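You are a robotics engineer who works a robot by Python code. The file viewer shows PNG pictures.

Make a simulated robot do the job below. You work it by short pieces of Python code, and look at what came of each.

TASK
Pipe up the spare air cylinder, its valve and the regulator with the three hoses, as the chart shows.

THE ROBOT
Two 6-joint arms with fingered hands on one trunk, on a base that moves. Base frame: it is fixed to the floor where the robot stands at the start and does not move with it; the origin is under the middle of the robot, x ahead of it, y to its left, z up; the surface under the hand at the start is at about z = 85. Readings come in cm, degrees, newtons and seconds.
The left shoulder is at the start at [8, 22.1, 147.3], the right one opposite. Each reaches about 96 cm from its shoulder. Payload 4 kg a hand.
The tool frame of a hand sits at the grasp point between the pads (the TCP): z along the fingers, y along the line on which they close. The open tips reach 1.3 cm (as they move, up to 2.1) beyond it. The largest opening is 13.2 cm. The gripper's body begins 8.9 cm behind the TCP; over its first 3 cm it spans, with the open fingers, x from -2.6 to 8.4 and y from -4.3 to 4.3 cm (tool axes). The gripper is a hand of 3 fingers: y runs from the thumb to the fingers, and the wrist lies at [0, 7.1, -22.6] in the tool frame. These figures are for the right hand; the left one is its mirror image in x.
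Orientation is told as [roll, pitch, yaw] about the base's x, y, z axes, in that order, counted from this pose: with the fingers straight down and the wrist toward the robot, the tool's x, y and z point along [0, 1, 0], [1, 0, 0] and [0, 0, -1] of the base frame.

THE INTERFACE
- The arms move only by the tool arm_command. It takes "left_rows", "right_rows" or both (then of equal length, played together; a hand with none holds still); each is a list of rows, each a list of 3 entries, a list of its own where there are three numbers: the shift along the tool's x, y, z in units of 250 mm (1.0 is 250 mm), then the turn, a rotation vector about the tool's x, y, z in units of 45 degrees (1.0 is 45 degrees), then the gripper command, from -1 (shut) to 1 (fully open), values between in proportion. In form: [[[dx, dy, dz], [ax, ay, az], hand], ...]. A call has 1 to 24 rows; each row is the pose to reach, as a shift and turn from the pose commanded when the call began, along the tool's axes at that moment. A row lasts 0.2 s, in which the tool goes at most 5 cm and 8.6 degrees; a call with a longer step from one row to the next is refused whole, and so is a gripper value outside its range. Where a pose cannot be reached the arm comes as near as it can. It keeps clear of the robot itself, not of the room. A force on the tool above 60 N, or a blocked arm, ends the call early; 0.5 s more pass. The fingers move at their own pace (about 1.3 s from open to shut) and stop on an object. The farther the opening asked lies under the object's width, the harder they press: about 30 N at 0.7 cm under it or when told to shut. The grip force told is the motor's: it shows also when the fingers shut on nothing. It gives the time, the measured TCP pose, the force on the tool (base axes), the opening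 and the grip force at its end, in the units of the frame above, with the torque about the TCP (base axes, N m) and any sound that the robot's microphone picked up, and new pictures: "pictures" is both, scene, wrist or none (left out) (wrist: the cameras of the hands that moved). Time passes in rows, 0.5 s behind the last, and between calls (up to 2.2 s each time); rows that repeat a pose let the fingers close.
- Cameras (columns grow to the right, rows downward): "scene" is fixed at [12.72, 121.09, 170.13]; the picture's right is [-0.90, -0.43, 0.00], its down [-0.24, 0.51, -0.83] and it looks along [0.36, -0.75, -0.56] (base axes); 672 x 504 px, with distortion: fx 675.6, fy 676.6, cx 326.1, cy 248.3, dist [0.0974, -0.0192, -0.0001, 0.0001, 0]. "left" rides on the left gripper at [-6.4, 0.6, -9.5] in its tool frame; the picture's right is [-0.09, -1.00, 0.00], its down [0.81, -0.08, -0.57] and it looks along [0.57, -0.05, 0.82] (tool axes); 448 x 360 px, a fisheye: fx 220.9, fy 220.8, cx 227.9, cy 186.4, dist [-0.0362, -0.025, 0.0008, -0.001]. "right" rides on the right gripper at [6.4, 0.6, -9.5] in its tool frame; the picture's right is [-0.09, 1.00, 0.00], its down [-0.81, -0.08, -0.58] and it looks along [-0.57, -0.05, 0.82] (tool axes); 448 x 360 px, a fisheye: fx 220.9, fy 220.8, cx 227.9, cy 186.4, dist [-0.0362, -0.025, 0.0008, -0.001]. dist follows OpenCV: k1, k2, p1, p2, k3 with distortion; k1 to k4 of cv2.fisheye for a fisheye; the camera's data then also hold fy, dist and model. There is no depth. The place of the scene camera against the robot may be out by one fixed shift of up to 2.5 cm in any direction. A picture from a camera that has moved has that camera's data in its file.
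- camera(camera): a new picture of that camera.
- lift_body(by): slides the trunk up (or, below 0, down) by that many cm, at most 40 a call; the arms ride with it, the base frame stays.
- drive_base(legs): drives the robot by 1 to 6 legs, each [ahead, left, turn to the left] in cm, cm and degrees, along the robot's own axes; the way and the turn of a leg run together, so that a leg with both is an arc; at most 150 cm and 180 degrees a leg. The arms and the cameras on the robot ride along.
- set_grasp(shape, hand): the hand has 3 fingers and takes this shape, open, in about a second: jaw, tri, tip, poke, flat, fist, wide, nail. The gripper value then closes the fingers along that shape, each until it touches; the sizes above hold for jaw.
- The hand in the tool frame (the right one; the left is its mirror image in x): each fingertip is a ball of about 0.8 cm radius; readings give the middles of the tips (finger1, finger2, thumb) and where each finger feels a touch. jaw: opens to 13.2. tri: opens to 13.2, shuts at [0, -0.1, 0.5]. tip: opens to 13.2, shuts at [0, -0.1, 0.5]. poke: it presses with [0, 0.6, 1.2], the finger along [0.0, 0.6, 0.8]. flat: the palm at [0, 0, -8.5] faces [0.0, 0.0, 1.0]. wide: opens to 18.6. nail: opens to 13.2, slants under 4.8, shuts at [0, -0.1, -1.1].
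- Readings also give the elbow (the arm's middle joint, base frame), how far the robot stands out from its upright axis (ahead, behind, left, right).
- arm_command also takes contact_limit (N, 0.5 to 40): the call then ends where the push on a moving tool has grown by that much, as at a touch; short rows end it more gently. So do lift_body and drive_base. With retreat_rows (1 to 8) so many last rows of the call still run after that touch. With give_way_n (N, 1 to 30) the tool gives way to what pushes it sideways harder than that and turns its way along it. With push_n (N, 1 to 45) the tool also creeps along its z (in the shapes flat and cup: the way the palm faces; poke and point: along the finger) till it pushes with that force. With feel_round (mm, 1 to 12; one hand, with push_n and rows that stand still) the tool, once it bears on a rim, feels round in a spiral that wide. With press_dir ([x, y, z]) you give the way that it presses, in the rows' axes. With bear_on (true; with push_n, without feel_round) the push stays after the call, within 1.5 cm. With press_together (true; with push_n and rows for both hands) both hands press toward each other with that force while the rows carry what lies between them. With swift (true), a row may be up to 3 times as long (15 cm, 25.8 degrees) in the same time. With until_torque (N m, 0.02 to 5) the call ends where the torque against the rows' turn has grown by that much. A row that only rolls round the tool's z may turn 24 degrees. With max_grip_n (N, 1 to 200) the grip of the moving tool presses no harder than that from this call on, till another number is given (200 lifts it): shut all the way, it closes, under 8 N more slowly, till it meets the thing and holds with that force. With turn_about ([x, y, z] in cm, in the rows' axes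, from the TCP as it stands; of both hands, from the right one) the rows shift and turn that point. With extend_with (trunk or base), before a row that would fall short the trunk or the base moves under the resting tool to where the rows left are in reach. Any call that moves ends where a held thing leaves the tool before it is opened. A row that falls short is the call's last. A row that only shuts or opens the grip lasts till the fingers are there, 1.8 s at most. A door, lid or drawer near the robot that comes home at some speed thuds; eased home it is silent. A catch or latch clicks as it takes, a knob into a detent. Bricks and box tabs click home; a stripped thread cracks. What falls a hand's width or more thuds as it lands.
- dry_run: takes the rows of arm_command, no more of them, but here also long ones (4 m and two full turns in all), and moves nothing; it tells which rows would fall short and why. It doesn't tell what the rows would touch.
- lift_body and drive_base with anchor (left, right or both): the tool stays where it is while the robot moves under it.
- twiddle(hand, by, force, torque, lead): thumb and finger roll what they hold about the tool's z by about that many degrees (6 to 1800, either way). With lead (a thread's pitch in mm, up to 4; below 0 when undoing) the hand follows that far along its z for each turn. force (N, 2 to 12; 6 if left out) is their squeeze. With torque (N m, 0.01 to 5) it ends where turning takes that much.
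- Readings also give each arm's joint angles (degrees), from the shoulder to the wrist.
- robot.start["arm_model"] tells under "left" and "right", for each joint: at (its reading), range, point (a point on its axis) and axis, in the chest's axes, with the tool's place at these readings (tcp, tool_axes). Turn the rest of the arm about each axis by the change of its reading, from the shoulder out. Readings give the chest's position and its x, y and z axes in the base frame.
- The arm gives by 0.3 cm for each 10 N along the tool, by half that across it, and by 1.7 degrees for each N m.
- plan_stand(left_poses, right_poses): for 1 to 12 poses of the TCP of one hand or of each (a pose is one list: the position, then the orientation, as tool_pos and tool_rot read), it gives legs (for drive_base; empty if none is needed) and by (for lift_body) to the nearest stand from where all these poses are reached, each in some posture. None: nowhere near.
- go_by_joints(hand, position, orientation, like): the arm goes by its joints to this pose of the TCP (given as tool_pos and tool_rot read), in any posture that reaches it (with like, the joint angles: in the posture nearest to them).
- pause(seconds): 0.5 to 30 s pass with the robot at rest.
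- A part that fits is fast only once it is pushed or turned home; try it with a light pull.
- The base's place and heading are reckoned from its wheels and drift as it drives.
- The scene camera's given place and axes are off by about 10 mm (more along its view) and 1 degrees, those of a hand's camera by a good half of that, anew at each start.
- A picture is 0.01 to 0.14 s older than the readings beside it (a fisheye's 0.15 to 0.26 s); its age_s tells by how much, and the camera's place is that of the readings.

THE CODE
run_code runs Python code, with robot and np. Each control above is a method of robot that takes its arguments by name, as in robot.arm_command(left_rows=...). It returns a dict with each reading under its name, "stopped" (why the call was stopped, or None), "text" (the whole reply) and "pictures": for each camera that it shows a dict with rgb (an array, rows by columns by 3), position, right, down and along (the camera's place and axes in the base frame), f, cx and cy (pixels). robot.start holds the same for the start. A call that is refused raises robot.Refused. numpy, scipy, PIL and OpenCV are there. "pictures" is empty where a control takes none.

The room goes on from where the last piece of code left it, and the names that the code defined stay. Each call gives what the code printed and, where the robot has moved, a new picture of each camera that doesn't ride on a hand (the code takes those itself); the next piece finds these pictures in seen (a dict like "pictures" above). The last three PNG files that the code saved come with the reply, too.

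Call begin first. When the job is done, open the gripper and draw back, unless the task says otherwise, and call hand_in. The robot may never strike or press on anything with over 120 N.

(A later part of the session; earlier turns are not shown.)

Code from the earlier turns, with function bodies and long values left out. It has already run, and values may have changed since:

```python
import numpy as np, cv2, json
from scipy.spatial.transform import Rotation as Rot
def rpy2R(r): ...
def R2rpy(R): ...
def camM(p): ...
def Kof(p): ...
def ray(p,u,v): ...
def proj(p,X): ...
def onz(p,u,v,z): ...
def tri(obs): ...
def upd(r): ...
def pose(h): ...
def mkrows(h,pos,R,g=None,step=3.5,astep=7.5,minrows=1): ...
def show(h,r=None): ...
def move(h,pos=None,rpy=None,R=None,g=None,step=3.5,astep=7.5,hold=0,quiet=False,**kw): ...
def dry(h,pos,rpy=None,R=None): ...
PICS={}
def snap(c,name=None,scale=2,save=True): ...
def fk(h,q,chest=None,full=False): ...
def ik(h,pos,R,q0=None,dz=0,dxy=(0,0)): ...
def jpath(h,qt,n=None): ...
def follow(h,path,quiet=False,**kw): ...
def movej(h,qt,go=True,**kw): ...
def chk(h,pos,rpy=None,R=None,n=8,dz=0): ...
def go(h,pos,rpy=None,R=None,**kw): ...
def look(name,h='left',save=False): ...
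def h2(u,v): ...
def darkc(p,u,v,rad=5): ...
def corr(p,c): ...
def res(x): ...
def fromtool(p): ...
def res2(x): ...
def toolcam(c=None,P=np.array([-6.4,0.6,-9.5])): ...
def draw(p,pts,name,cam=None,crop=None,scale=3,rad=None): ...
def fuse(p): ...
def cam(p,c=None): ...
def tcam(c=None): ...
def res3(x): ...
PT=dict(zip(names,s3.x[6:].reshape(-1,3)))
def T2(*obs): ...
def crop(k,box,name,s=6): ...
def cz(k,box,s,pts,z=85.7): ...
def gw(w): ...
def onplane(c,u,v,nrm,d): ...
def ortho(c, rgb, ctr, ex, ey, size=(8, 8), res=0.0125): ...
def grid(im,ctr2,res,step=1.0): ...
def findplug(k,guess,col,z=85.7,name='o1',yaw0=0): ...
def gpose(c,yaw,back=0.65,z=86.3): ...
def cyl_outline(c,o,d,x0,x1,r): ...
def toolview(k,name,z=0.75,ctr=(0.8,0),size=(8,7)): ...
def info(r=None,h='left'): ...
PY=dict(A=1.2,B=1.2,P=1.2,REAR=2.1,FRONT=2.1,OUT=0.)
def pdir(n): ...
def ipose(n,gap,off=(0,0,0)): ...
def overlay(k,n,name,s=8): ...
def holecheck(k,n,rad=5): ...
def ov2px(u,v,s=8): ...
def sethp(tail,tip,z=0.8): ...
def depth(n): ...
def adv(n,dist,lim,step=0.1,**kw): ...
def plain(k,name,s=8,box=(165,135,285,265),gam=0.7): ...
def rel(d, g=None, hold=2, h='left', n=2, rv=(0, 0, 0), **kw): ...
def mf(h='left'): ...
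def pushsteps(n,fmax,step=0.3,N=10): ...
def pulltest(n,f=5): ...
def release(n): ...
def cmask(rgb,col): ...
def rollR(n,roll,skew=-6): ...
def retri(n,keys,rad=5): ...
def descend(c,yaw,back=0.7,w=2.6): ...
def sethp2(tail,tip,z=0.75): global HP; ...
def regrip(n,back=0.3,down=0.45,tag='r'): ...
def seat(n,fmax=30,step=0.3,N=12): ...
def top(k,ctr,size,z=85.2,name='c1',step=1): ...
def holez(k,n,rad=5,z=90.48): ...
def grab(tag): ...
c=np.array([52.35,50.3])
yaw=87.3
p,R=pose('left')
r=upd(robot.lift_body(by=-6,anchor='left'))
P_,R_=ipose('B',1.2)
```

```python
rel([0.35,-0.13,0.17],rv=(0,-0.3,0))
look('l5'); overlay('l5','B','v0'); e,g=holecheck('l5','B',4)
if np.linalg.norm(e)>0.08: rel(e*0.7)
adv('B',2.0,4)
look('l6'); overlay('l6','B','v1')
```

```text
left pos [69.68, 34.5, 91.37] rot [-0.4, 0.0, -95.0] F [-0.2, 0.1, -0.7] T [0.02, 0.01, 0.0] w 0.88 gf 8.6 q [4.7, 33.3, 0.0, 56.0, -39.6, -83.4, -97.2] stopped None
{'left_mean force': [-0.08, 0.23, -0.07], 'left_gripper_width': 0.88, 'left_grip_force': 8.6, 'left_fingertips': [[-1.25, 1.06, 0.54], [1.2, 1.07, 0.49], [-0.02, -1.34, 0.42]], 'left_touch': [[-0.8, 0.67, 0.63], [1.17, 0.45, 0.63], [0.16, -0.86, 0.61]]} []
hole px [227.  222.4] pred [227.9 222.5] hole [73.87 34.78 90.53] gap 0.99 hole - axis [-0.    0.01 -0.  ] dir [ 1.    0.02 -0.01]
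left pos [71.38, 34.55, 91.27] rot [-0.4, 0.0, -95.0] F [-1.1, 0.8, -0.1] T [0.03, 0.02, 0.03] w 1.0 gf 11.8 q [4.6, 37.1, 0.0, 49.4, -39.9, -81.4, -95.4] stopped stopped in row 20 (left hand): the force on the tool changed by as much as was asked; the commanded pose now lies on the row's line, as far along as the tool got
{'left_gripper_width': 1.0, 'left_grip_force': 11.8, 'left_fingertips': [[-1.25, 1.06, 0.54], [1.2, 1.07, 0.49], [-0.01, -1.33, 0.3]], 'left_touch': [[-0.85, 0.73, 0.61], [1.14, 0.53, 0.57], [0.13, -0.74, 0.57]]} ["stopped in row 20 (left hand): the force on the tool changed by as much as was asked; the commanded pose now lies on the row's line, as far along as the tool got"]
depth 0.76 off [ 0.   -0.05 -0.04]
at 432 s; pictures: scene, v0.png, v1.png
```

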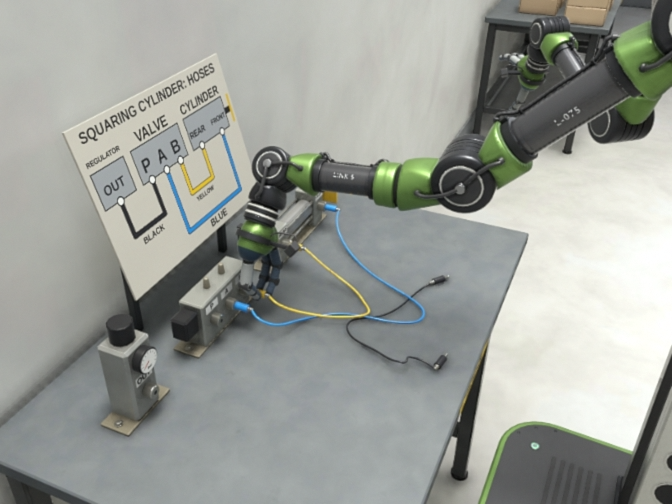

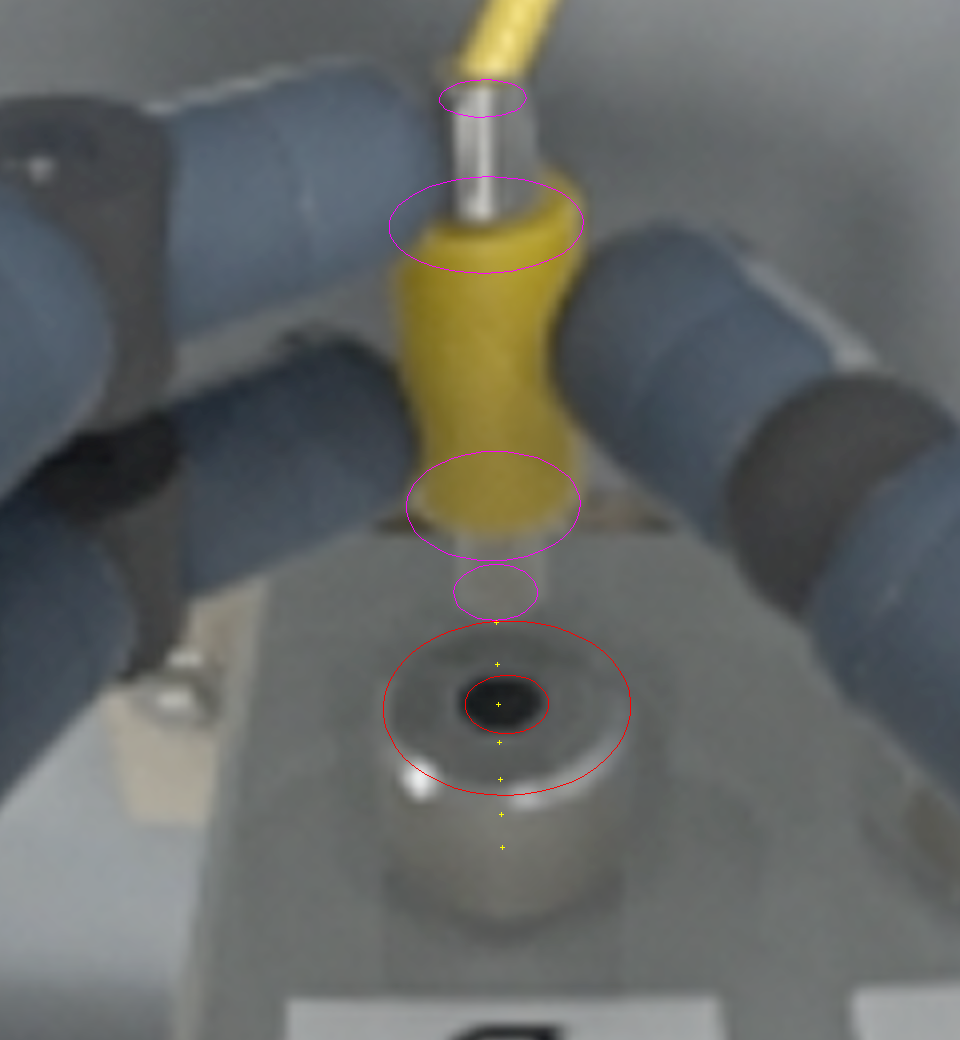

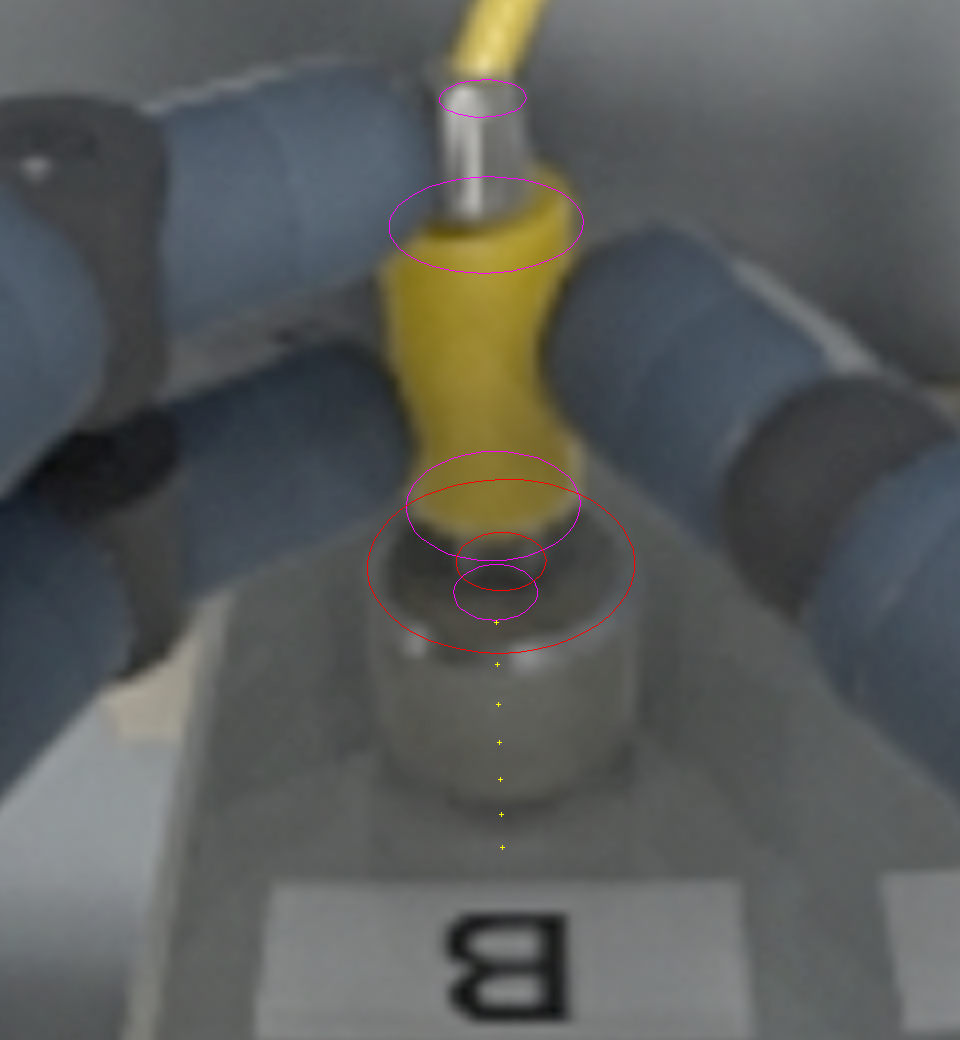

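```python
pushsteps('B',8.5,step=0.2); info(); d=depth('B')
look('l7'); overlay('l7','B','v1')
if d>0.9: regrip('B',back=0.25,down=0.38)
```

```text
[71.4, 34.54, 91.29] [-0.6, 0.0, -95.0] F [-4.42 -0.27 -0.08] T [-0.01, 0.02, -0.03] gf 11.8 []
[71.56, 34.55, 91.35] [-0.6, 0.0, -95.0] F [-4.32 -0.23  0.03] T [0.01, 0.02, 0.03] gf 12.4 []
[71.64, 34.54, 91.25] [-0.6, 0.0, -95.0] F [-7.13 -0.4   0.61] T [0.0, 0.03, 0.0] gf 12.0 []
[71.73, 34.52, 91.25] [-0.9, -0.1, -95.0] F [-9.82 -0.44  1.03] T [0.03, 0.02, 0.0] gf 11.7 []
{'left_mean force': [-9.82, -0.44, 1.03], 'left_gripper_width': 0.94, 'left_grip_force': 11.7, 'left_fingertips': [[-1.27, 1.2, 0.51], [1.2, 1.07, 0.49], [0.04, -1.35, 0.31]], 'left_touch': [[-0.79, 0.84, 0.53], [1.18, 0.48, 0.62], [0.18, -0.63, 0.6]]} []
depth 1.10 off [ 0.   -0.09 -0.09]
left pos [71.7, 34.53, 91.26] rot [-0.3, -0.1, -95.0] F [-4.8, -0.6, 0.1] T [0.0, -0.02, 0.02] w 0.95 gf 12.1 q [4.7, 38.1, 0.0, 47.5, -39.8, -80.6, -94.8] stopped None
{'left_gripper_width': 0.95, 'left_grip_force': 12.1, 'left_fingertips': [[-1.24, 1.08, 0.49], [1.2, 1.07, 0.49], [0.04, -1.35, 0.31]], 'left_touch': [[-0.79, 0.7, 0.58], [1.11, 0.53, 0.59], [0.15, -0.65, 0.58]]} []
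left pos [71.68, 34.53, 91.28] rot [-0.1, -0.2, -95.1] F [0.6, 0.0, 0.7] T [0.05, 0.01, 0.0] w 2.28 gf 0.1 q [4.7, 37.7, 0.0, 48.3, -39.7, -80.7, -94.9] stopped None
{'left_mean force': [-0.46, -0.01, 0.2], 'left_gripper_width': 2.28, 'left_grip_force': 0.1, 'left_fingertips': [[-1.15, 1.89, 0.54], [1.17, 1.79, 0.55], [-0.01, -2.0, 0.3]]} []
left pos [71.55, 34.54, 90.8] rot [-0.1, -0.2, -95.1] F [-0.2, 0.0, 0.2] T [0.0, 0.0, -0.02] w 2.28 gf 0.1 q [4.7, 37.5, 0.0, 48.1, -39.8, -80.3, -94.7] stopped None
{'left_mean force': [-0.04, 0.11, -0.11], 'left_gripper_width': 2.28, 'left_grip_force': 0.1, 'left_fingertips': [[-1.15, 1.89, 0.54], [1.17, 1.79, 0.55], [-0.01, -2.0, 0.3]]} []
at 442 s; pictures: scene, v1.png, c1.png
```

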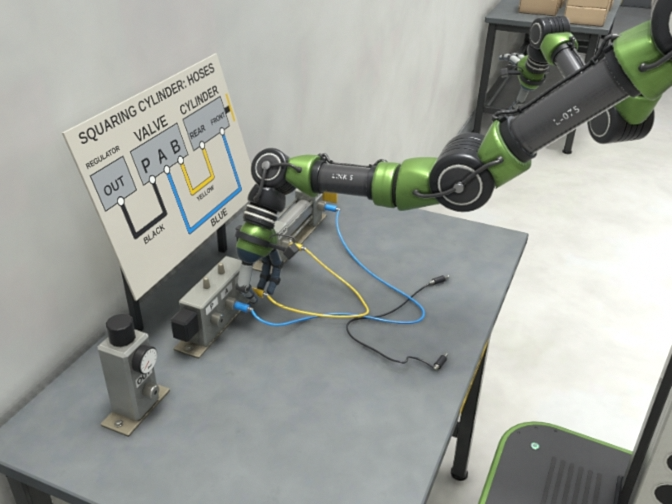

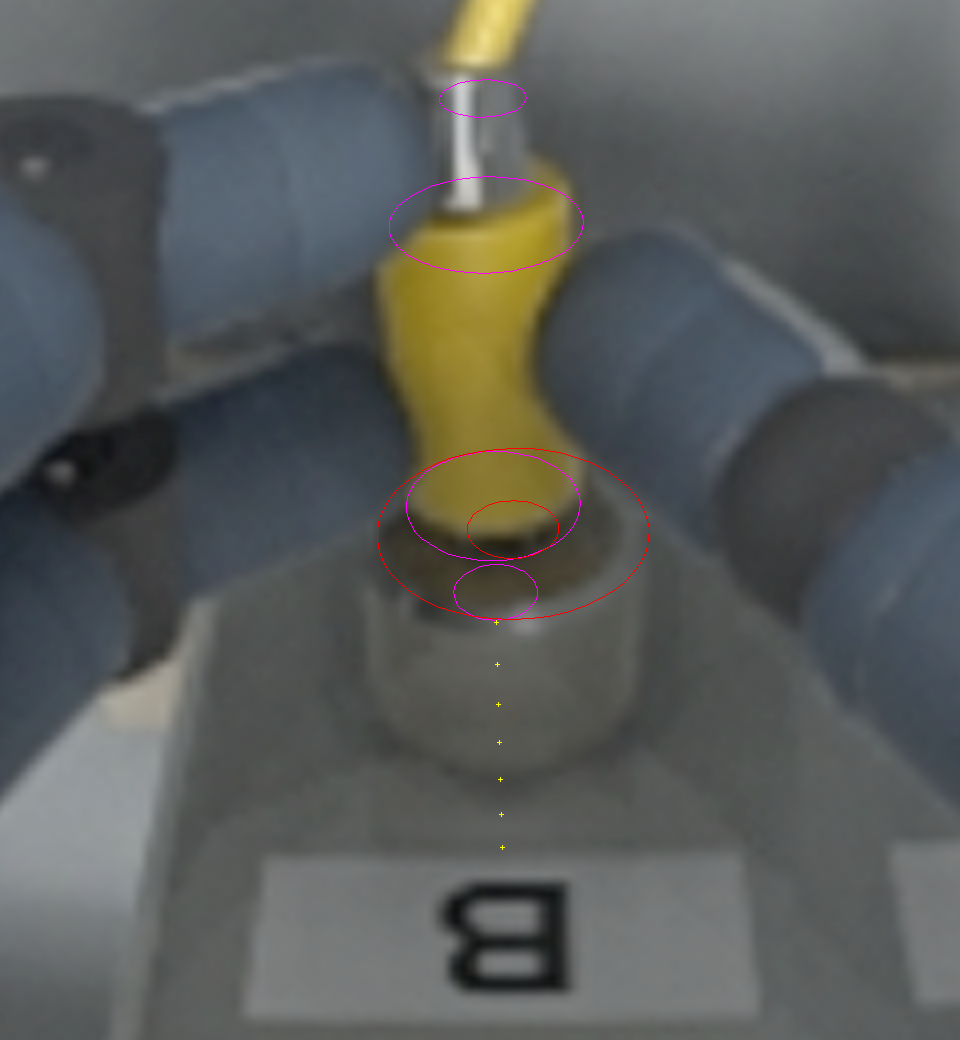

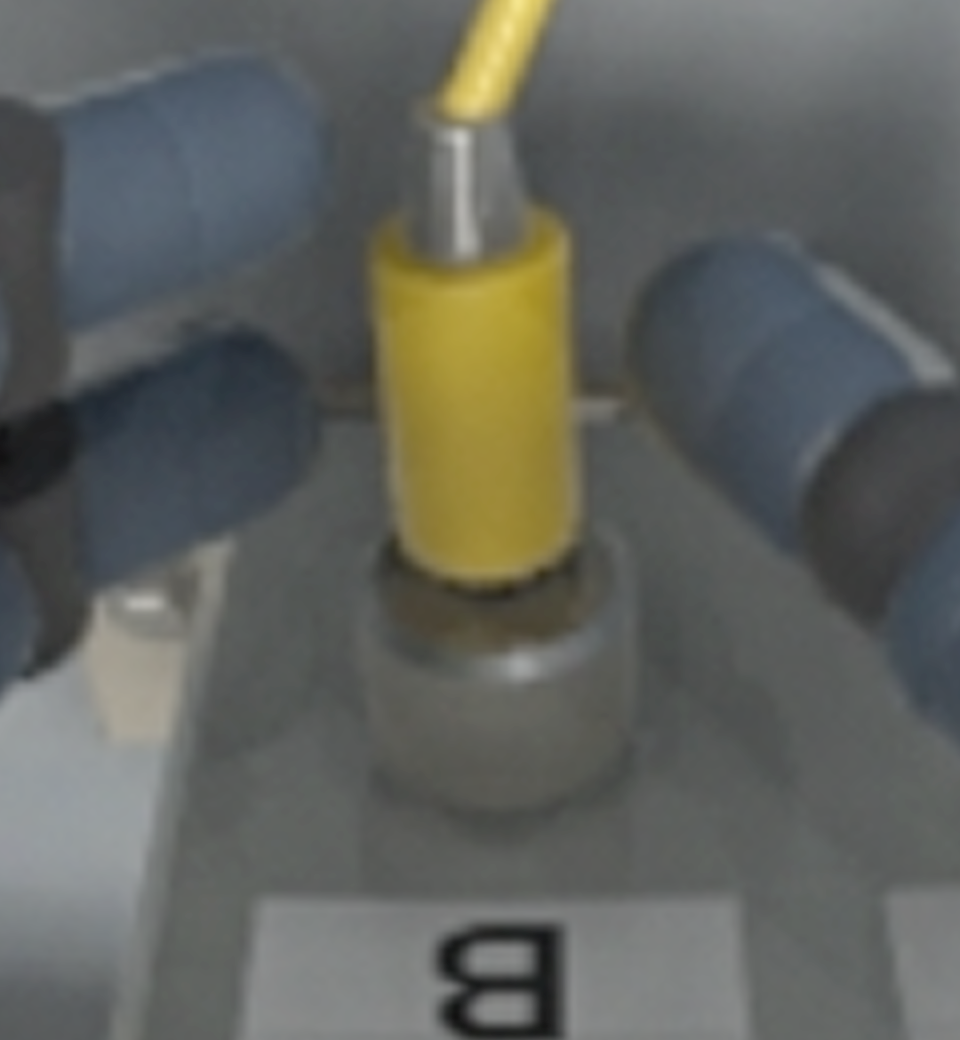

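```python
rel([0,0,0.05],g=-1,hold=4,max_grip_n=40)
ok=seat('B'); print(ok); info()
look('l8'); plain('l8','c1')
if ok:
    print('pull',pulltest('B',4)); look('l9'); plain('l9','c2')
```

```text
left pos [71.53, 34.56, 90.82] rot [-0.2, -0.2, -95.0] F [-0.3, 1.4, -1.6] T [-0.03, 0.06, 0.02] w 1.17 gf 30.2 q [4.7, 37.6, 0.0, 48.1, -39.8, -80.5, -94.7] stopped None
{'left_mean force': [-0.65, 1.16, -0.33], 'left_gripper_width': 1.17, 'left_grip_force': 30.2, 'left_fingertips': [[-1.18, 1.05, 0.35], [1.17, 1.15, 0.46], [-0.03, -1.19, 0.16]], 'left_touch': [[-1.05, 0.61, 0.41], [1.05, 0.6, 0.36], [0.15, -0.68, 0.26]]} []
[71.56, 34.55, 90.81] [-0.4, -0.3, -94.9] F [-5.61  2.25 -0.54] T [-0.01, 0.04, 0.04] gf 29.4 []
[71.53, 34.54, 90.84] [-0.6, 0.0, -94.8] F [-11.23   1.53   0.2 ] T [0.03, 0.06, 0.02] gf 30.3 []
[72.15, 34.59, 90.83] [-0.5, 0.0, -94.7] F [-10.5    1.65   0.18] T [-0.01, 0.04, 0.05] gf 29.5 ['heard: snap']
[72.18, 34.6, 90.83] [-0.7, 0.0, -94.7] F [-14.81   2.08   0.4 ] T [0.0, 0.02, 0.01] gf 30.4 []
[72.13, 34.52, 90.88] [-0.8, 0.0, -94.8] F [-21.56   2.21   0.51] T [0.02, 0.04, -0.02] gf 30.3 []
True
{'left_mean force': [-21.56, 2.21, 0.51], 'left_gripper_width': 1.17, 'left_grip_force': 30.3, 'left_fingertips': [[-1.16, 1.11, 0.44], [1.17, 1.15, 0.46], [-0.03, -1.19, 0.16]], 'left_touch': [[-1.03, 0.62, 0.34], [1.12, 0.59, 0.43], [0.07, -0.75, 0.31]]} []
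left pos [72.0, 34.71, 90.95] rot [-0.2, 0.0, -94.9] F [0.3, 2.8, -3.2] T [0.02, -0.01, 0.03] w 1.16 gf 29.9 q [4.6, 38.7, 0.0, 46.1, -40.2, -79.9, -93.9] stopped None
{'left_mean force': [-0.76, 3.58, -2.86], 'left_gripper_width': 1.16, 'left_grip_force': 29.9, 'left_fingertips': [[-1.16, 1.11, 0.44], [1.17, 1.15, 0.46], [-0.03, -1.19, 0.16]], 'left_touch': [[-1.07, 0.55, 0.38], [1.09, 0.61, 0.39], [0.12, -0.73, 0.33]]} []
left pos [71.98, 34.71, 90.97] rot [0.0, 0.1, -94.9] F [4.4, 2.0, -3.5] T [0.0, 0.01, 0.04] w 1.16 gf 30.2 q [4.6, 38.3, 0.0, 46.8, -40.1, -80.0, -94.0] stopped None
{'left_mean force': [3.49, 2.62, -2.83], 'left_gripper_width': 1.16, 'left_grip_force': 30.2, 'left_fingertips': [[-1.16, 1.11, 0.44], [1.17, 1.15, 0.46], [-0.03, -1.19, 0.16]], 'left_touch': [[-1.15, 0.66, 0.37], [1.11, 0.53, 0.47], [0.1, -0.7, 0.32]]} []
left pos [71.94, 34.66, 90.84] rot [0.1, 0.1, -94.9] F [7.0, 1.7, -4.5] T [0.01, 0.04, 0.08] w 1.16 gf 30.1 q [4.6, 38.0, 0.0, 47.5, -40.1, -80.2, -94.2] stopped None
{'left_mean force': [6.2, 2.65, -3.93], 'left_gripper_width': 1.16, 'left_grip_force': 30.1, 'left_fingertips': [[-1.16, 1.11, 0.44], [1.17, 1.15, 0.46], [-0.03, -1.19, 0.16]], 'left_touch': [[-1.15, 0.5, 0.36], [1.11, 0.57, 0.48], [0.13, -0.72, 0.32]]} []
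pull 6.254137650234938
at 454 s; pictures: scene, c1.png, c2.png
```

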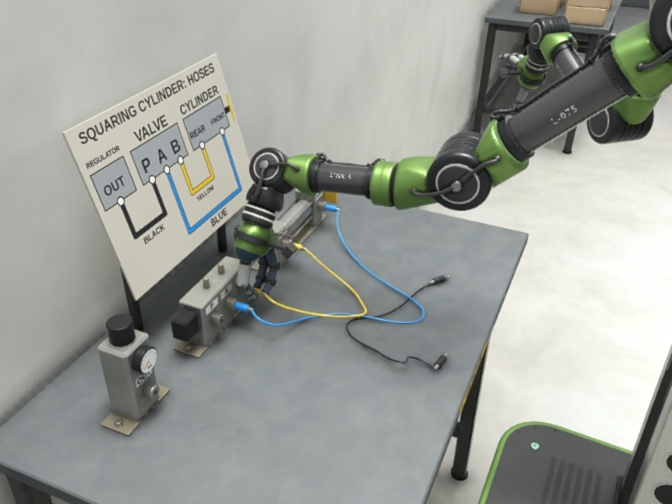

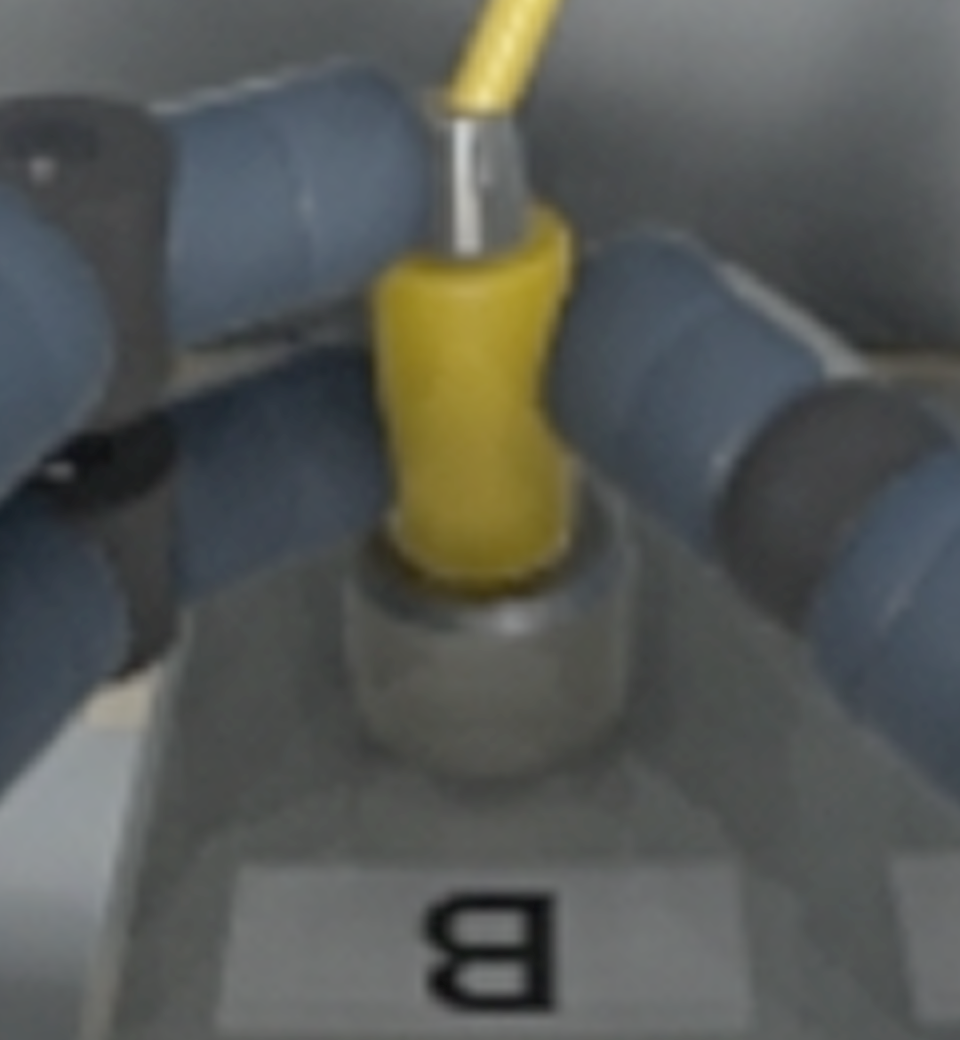

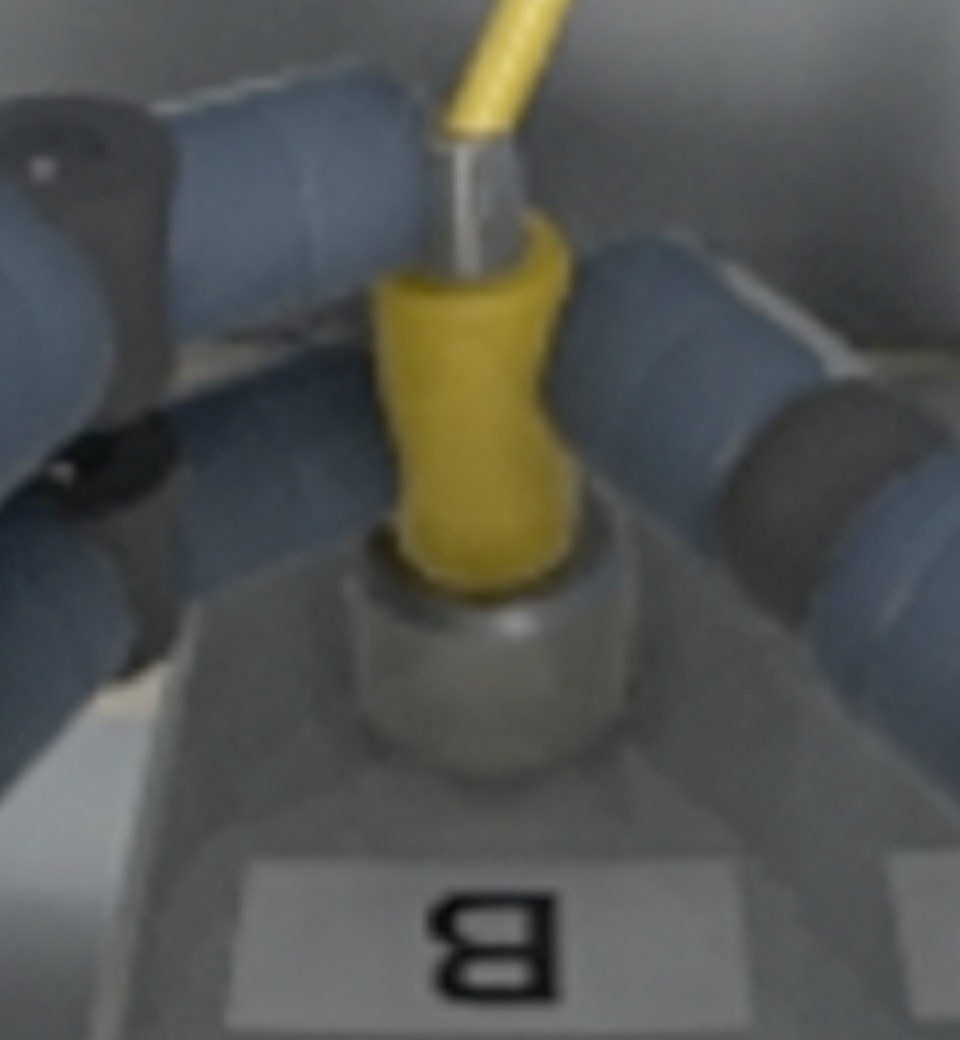

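```python
release('B'); look('m0',save=False)
go('left',[56,30,97],[0,0,-110],g=1)
r=upd(robot.drive_base(legs=[[0,30,0]])); print(r['robot x, y, heading'],r['stopped']); show('left')
go('left',[62,59,92],[0,0,-85]); look('m1',save=True)
go('left',[62,70,92],[0,0,-100]); look('m2',save=True)
go('left',[58,64,97],R=Rot.from_euler('y',-20,degrees=True).as_matrix()@rpy2R([0,0,-90])); look('m3',save=True)
```

```text
left pos [71.95, 34.67, 90.83] rot [-0.1, 0.0, -94.9] F [3.0, 1.7, -3.6] T [0.01, 0.06, 0.05] w 1.16 gf 30.4 q [4.6, 38.4, 0.0, 46.6, -40.1, -80.0, -94.0] stopped None
{'left_gripper_width': 1.16, 'left_grip_force': 30.4, 'left_fingertips': [[-1.16, 1.11, 0.44], [1.17, 1.15, 0.46], [-0.03, -1.19, 0.16]], 'left_touch': [[-1.14, 0.62, 0.36], [1.11, 0.58, 0.34], [0.12, -0.7, 0.35]]} []
left pos [71.93, 34.69, 90.87] rot [-0.1, 0.1, -94.9] F [0.0, 0.0, -0.5] T [-0.01, -0.02, 0.0] w 3.11 gf 0.0 q [4.7, 38.6, 0.0, 46.3, -40.1, -79.8, -94.0] stopped None
{'left_mean force': [-0.04, 0.23, -0.18], 'left_gripper_width': 3.11, 'left_grip_force': 0.0, 'left_fingertips': [[-1.22, 2.27, 0.47], [1.15, 2.24, 0.56], [0.04, -2.43, 0.32]]} []
left pos [68.0, 34.71, 94.88] rot [-0.1, 0.1, -94.9] F [0.1, 0.0, 0.5] T [-0.01, 0.0, 0.01] w 3.11 gf 0.1 q [5.0, 29.4, 0.0, 68.5, -39.3, -89.6, -102.6] stopped None
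chk [56, 30, 97] None q [   1.    8.    0.  102.  -37.  -93. -119.] err 0.00 margin 22
left pos [55.93, 29.89, 96.95] rot [-0.3, 0.0, -109.8] F [-0.1, 0.0, -0.5] T [0.03, 0.01, -0.01] w 13.18 gf 0.0 q [0.7, 7.8, 0.0, 103.3, -37.2, -93.8, -118.9] stopped None
[3.21, 29.81, -0.3] None
left pos [55.89, 59.13, 97.04] rot [-0.4, 0.1, -109.9] F [0.5, 0.0, -0.4] T [-0.01, 0.01, 0.02] w 13.18 gf 0.0 q [0.8, 7.8, 0.0, 103.4, -37.1, -93.9, -119.0] stopped None
chk [62, 59, 92] None q [  0.  21.   0.  76. -40. -99. -91.] err 0.00 margin 16
left pos [62.03, 59.28, 92.01] rot [0.1, -0.1, -85.0] F [-0.1, -0.5, -0.1] T [0.01, 0.0, 0.0] w 13.18 gf 0.1 q [0.1, 20.7, 0.0, 77.2, -40.3, -99.1, -91.2] stopped None
chk [62, 70, 92] None q [  12.   20.    0.   77.  -37.  -82. -112.] err 0.00 margin 18
left pos [62.04, 69.93, 91.91] rot [-0.1, -0.4, -100.0] F [0.4, 0.2, -0.5] T [-0.01, 0.03, 0.0] w 13.18 gf 0.0 q [12.5, 19.7, 0.0, 78.7, -36.5, -82.5, -112.6] stopped None
chk [58, 64, 97] None q [  7.   3.   0. 106. -37. -85. -95.] err 0.00 margin 30
left pos [58.08, 64.02, 96.95] rot [20.2, 0.4, -90.1] F [-0.3, -0.6, -0.7] T [0.0, 0.01, 0.0] w 13.18 gf 0.1 q [6.8, 2.7, 0.0, 107.1, -37.8, -85.5, -94.7] stopped None
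at 471 s; pictures: scene, m1.png, m2.png, m3.png
```

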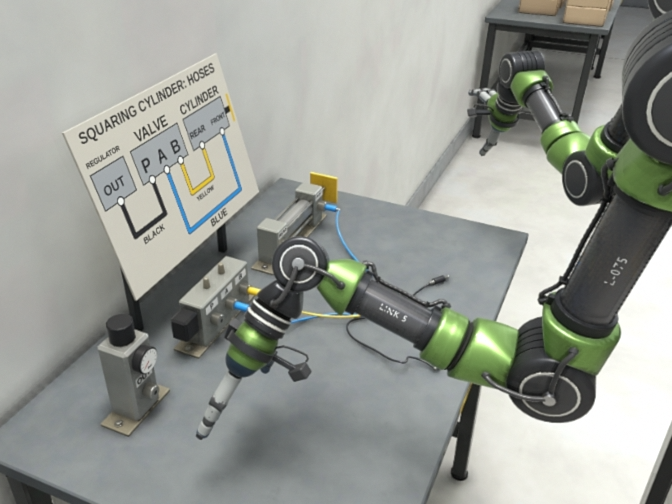

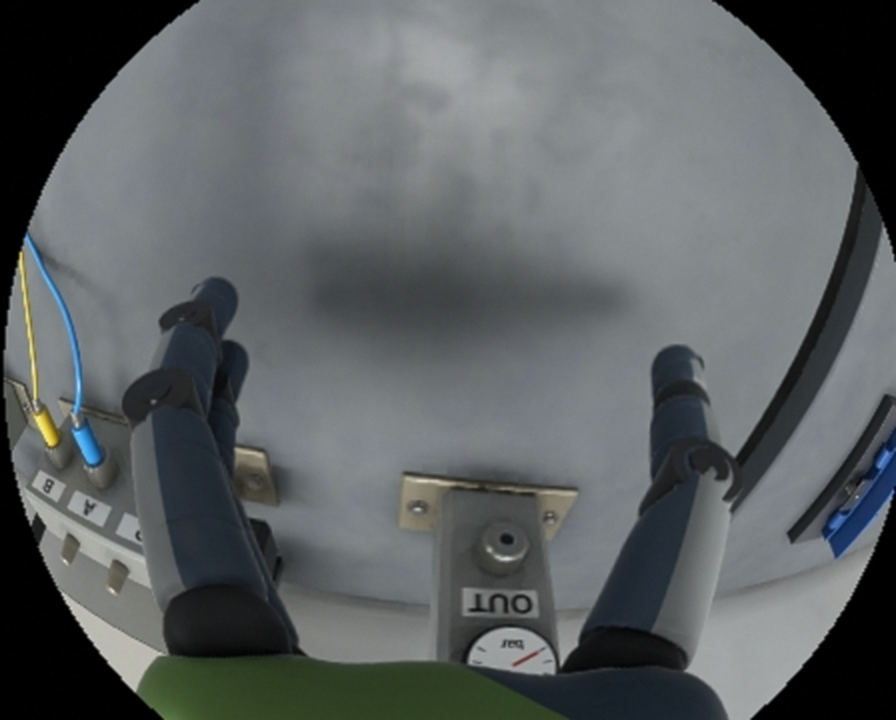

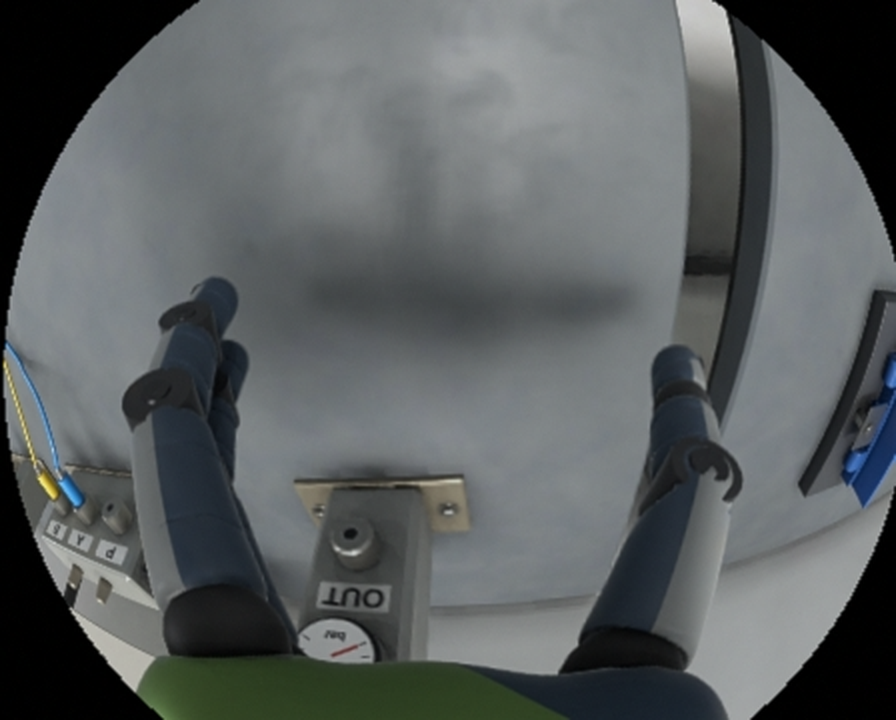

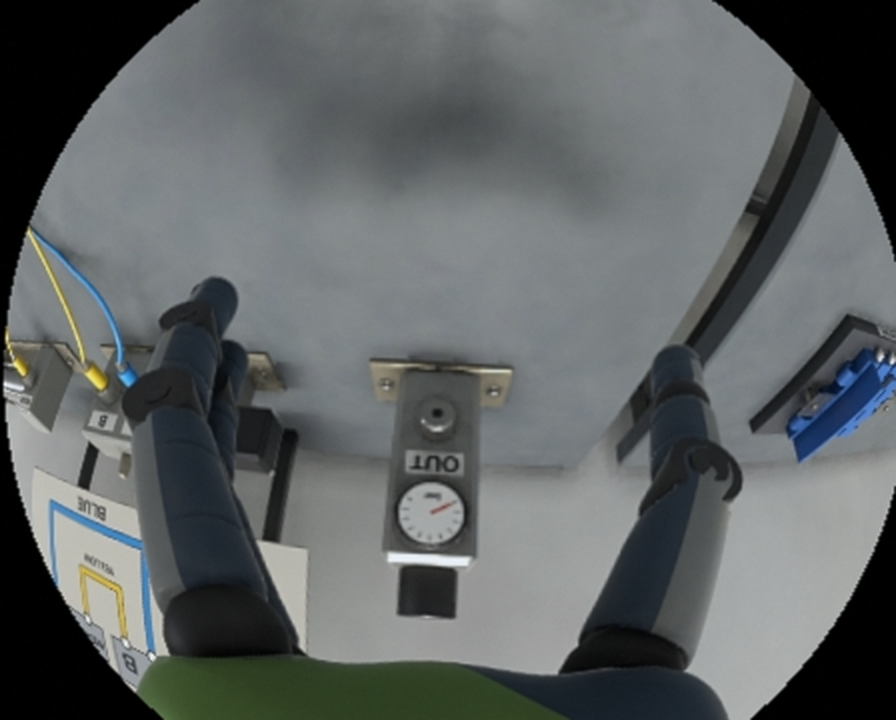

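```python
XO=retri('OUT',['m1','m2','m3'],5)
sa=T2(('m1',418,507),('m2',320,512),('m3',387,385)); sb=T2(('m1',550,518),('m2',449,510),('m3',495,391)); print(sa,sb)
ca=T2(('m1',404,472),('m2',294,480),('m3',370,358)); cb=T2(('m1',579,489),('m2',464,475),('m3',514,366)); print(ca,cb)
for a,b in[(sa[0],sb[0]),(ca[0],cb[0])]: print('yaw',np.degrees(np.arctan2(-(b-a)[0],(b-a)[1])))
print('gauge hub',T2(('m1',513,665),('m2',332,655),('m3',432,513)))
print('needle tip',T2(('m1',543,649),('m2',360,645),('m3',456,502)))
gx=T2(('m1',543,649),('m2',360,645),('m3',456,502))[0][0]
print('gauge top',onplane(cam(PICS['m3']),*h2(431,546),[1,0,0],gx),'body top',onplane(cam(PICS['m3']),*h2(430,556),[1,0,0],XO[0]+1.8))
holez('m2','P',3)
```

```text
m1 [255.97 269.57] [252.99 269.23]
m2 [179.17 267.18] [174.74 266.41]
m3 [221.32 206.4 ] [218.23 206.09]
OUT [72.98 64.07 90.53] was [73.23 64.46 90.41] [0.03 0.03 0.02]
(array([77.49, 59.94, 85.92]), [0.04950748826351313, 0.014267243156610087, 0.059511742972234966]) (array([77.29, 68.5 , 85.86]), [0.022905440428429402, 0.01555644250503444, 0.037290096490076634])
(array([75.02, 58.73, 85.24]), [0.020748321062017662, 0.007882747924952464, 0.026374572729685557]) (array([74.68, 69.6 , 85.26]), [0.07903630219873126, 0.008466374136506364, 0.07395203958112082])
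yaw 1.3396708631703926
yaw 1.7990293871822984
gauge hub (array([73.23, 64.15, 97.16]), [0.041798684923987625, 0.05868571882682166, 0.01870144725760049])
needle tip (array([72.92, 65.46, 96.52]), [0.03411930885575692, 0.035963957654787236, 0.06544095762354687])
gauge top [72.92 64.21 99.28] body top [74.78 64.21 99.56]
m2 P [ 55.55 253.78] [ 54.5 253.4] [73.62 44.57 90.48] shift [-0.03 -0.26 -0.01]
at 471 s; pictures: none, as the robot has not moved
```

```python
PT['OUT']=XO; PY['OUT']=1.5; PT['P']=PT['P']+[-0.1,-0.28,0]
go('left',[52,50,97],[0,0,-130]); go('left',[44,28,97],[0,0,-180]); look('n0',save=True)
go('left',[44,13,92],[0,0,-205]); look('n1',save=True)
top('n1',(43,11),12,z=85.7)
```

```text
chk [52, 50, 97] None q [ -12.    1.    0.  112.  -34.  -91. -125.] err 0.00 margin 24
left pos [51.76, 49.88, 96.95] rot [-0.2, 0.0, -130.0] F [0.0, 0.8, -0.2] T [0.01, 0.0, 0.0] w 13.18 gf 0.1 q [-12.2, 0.1, 0.0, 112.5, -34.7, -91.1, -125.2] stopped None
chk [44, 28, 97] None q [ -43.   -2.    0.  115.  -26.  -82. -140.] err 0.00 margin 25
left pos [44.14, 28.1, 97.02] rot [-0.1, 0.4, 180.1] F [0.3, -0.5, -0.2] T [-0.01, -0.01, -0.01] w 13.18 gf 0.3 q [-43.3, -2.3, 0.0, 115.1, -26.7, -82.0, -140.3] stopped None
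chk [44, 13, 92] None q [ -53.   11.    0.   91.  -19.  -66. -149.] err 0.00 margin 23
left pos [44.23, 12.84, 92.2] rot [0.2, 0.2, 155.0] F [-0.5, -0.3, 0.2] T [0.01, 0.01, 0.04] w 13.18 gf 0.0 q [-54.0, 10.5, 0.0, 91.5, -19.9, -66.6, -148.7] stopped None
at 478 s; pictures: scene, n0.png, n1.png, c1.png
```

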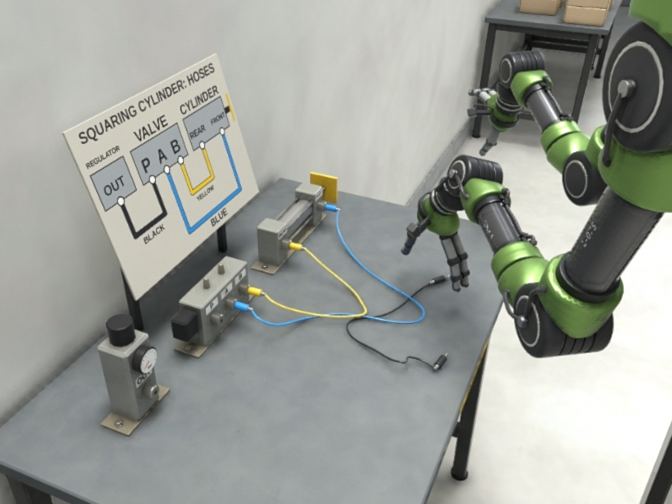

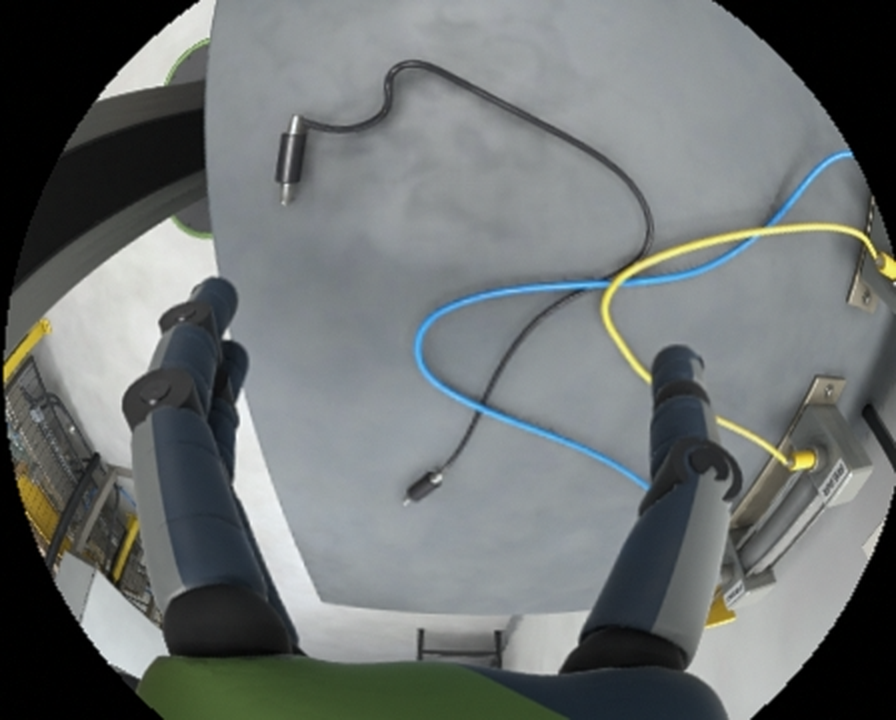

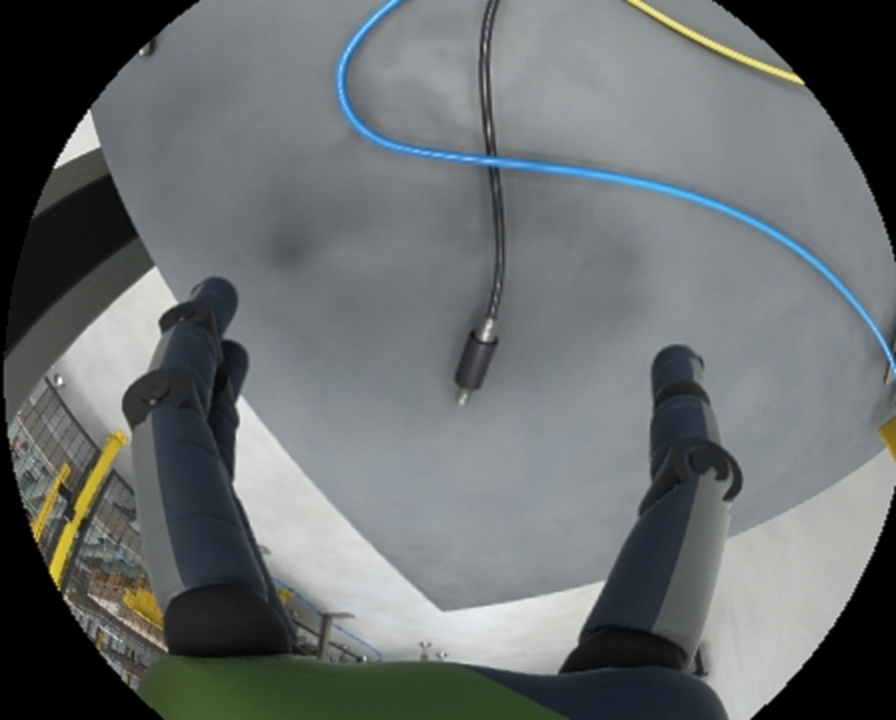

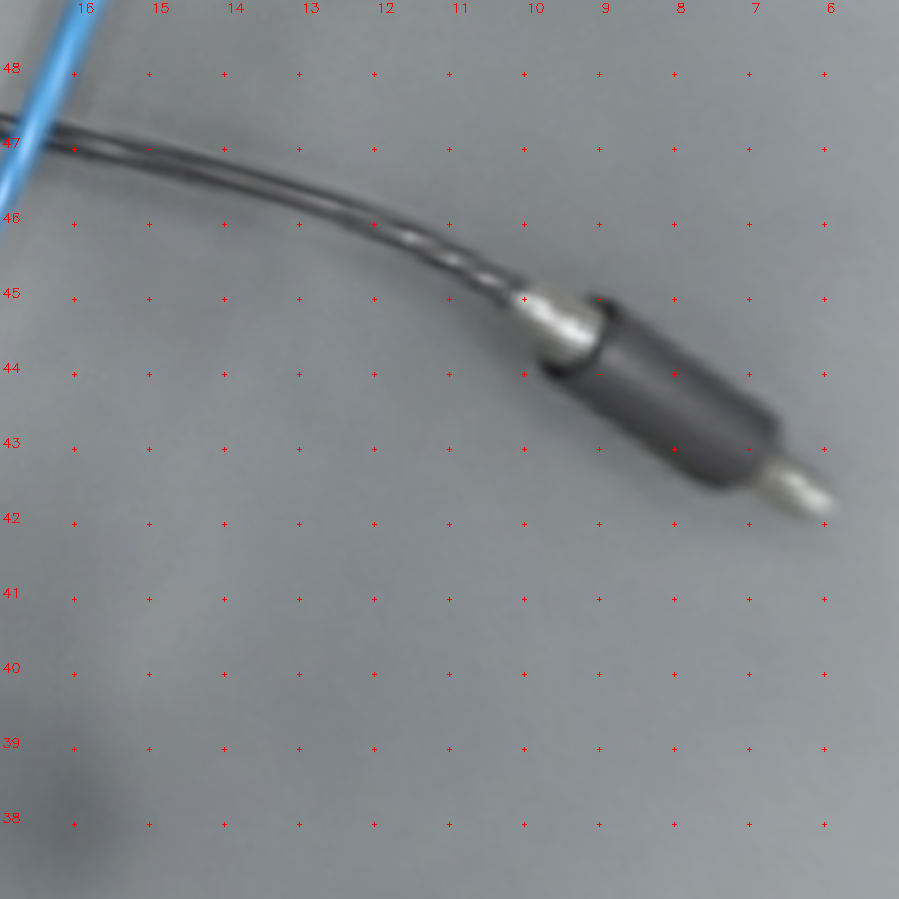

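```python
pts=[(299,118),(330,128),(360,127),(385,108),(392,75),(412,63),(440,74),(500,104),(560,135),(610,165),(640,198),(651,235),(640,260),(590,287),(540,318),(505,360),(483,405),(463,443),(442,470)]
W=np.array([onz(cam(PICS['n0']),*h2(*q),85.3) for q in pts]); print(W[[0,10,13,-1]],'length',np.linalg.norm(np.diff(W,axis=0),axis=1).sum())
go('left',[34,30,91],[0,0,-180],g=gw(6)); look('n2')
top('n2',(32,31),10,z=85.7)
```

```text
[[35.99 34.02 85.3 ]
 [53.93 31.45 85.3 ]
 [52.23 25.76 85.3 ]
 [45.07  9.99 85.3 ]] length 46.464150924797806
chk [34, 30, 91] None q [ -54.  -17.    0.  118.  -32.  -77. -126.] err 0.00 margin 25
left pos [33.96, 30.08, 90.85] rot [0.0, -0.2, -179.9] F [0.2, 0.7, -0.6] T [0.0, 0.02, 0.01] w 5.77 gf 0.1 q [-54.8, -16.7, 0.0, 118.2, -32.5, -78.0, -124.8] stopped None
at 480 s; pictures: scene, c1.png
```

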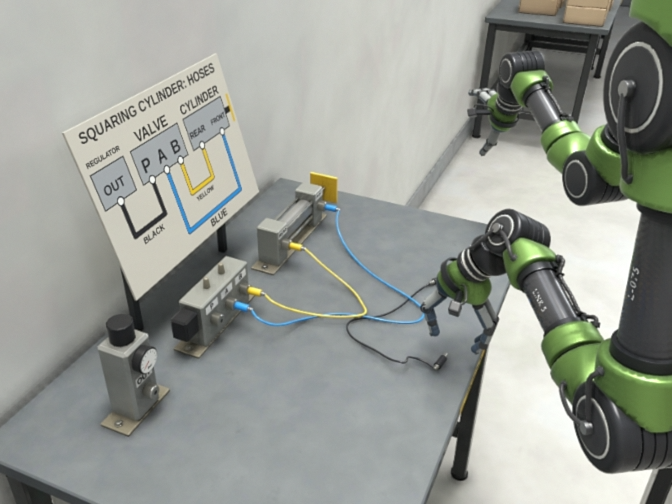

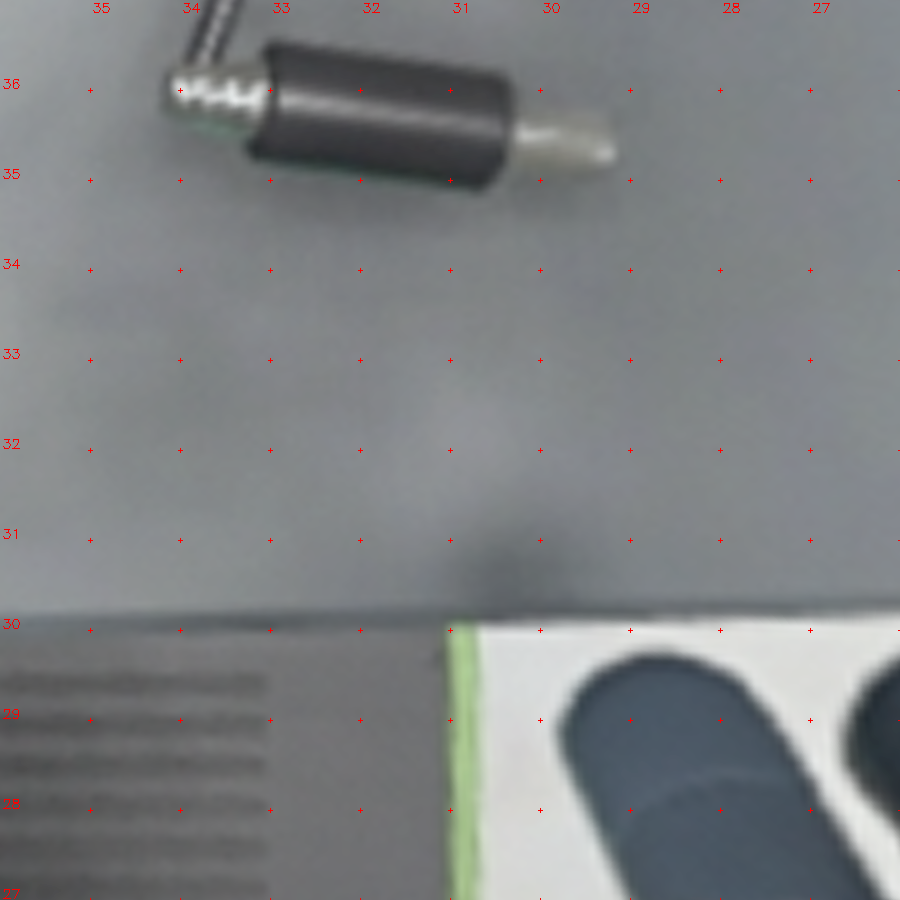

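```python
c=np.array([35.7,31.9]); yaw=-97.5
P_,R_=gpose(c,yaw,z=89); go('left',P_,R=R_,g=gw(3))
descend(c,yaw,back=0.35,w=2.5)
look('n3'); toolview('n3','v0')
```

```text
chk [35.74 32.55 89.  ] None q [ -46.  -19.    0.  116.  -26.  -66. -138.] err 0.00 margin 30
left pos [35.61, 32.46, 89.17] rot [0.1, 0.1, 172.4] F [-0.9, -0.2, -0.4] T [-0.03, 0.0, 0.0] w 3.07 gf 11.4 q [-47.2, -19.4, 0.0, 117.1, -26.4, -66.9, -136.6] stopped None
left pos [35.75, 32.33, 87.48] rot [0.0, 0.1, 172.4] F [0.3, 0.0, 0.4] T [0.01, 0.03, 0.02] w 2.47 gf 0.0 q [-47.4, -19.2, 0.0, 114.4, -27.0, -64.7, -135.3] stopped None
left pos [35.82, 32.34, 86.4] rot [0.0, 0.0, 172.4] F [-1.4, -0.2, 0.9] T [0.05, 0.04, 0.01] w 2.47 gf 0.1 q [-47.3, -19.0, 0.0, 112.5, -27.3, -63.2, -134.5] stopped stopped in row 10 (left hand): the force on the tool changed by as much as was asked; the commanded pose now lies on the row's line, as far along as the tool got
{'left_gripper_width': 2.47, 'left_grip_force': 0.1, 'left_fingertips': [[-1.21, 2.02, 0.56], [1.25, 2.01, 0.49], [-0.02, -2.04, 0.4]]} ["stopped in row 10 (left hand): the force on the tool changed by as much as was asked; the commanded pose now lies on the row's line, as far along as the tool got"]
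at 486 s; pictures: scene, v0.png
```

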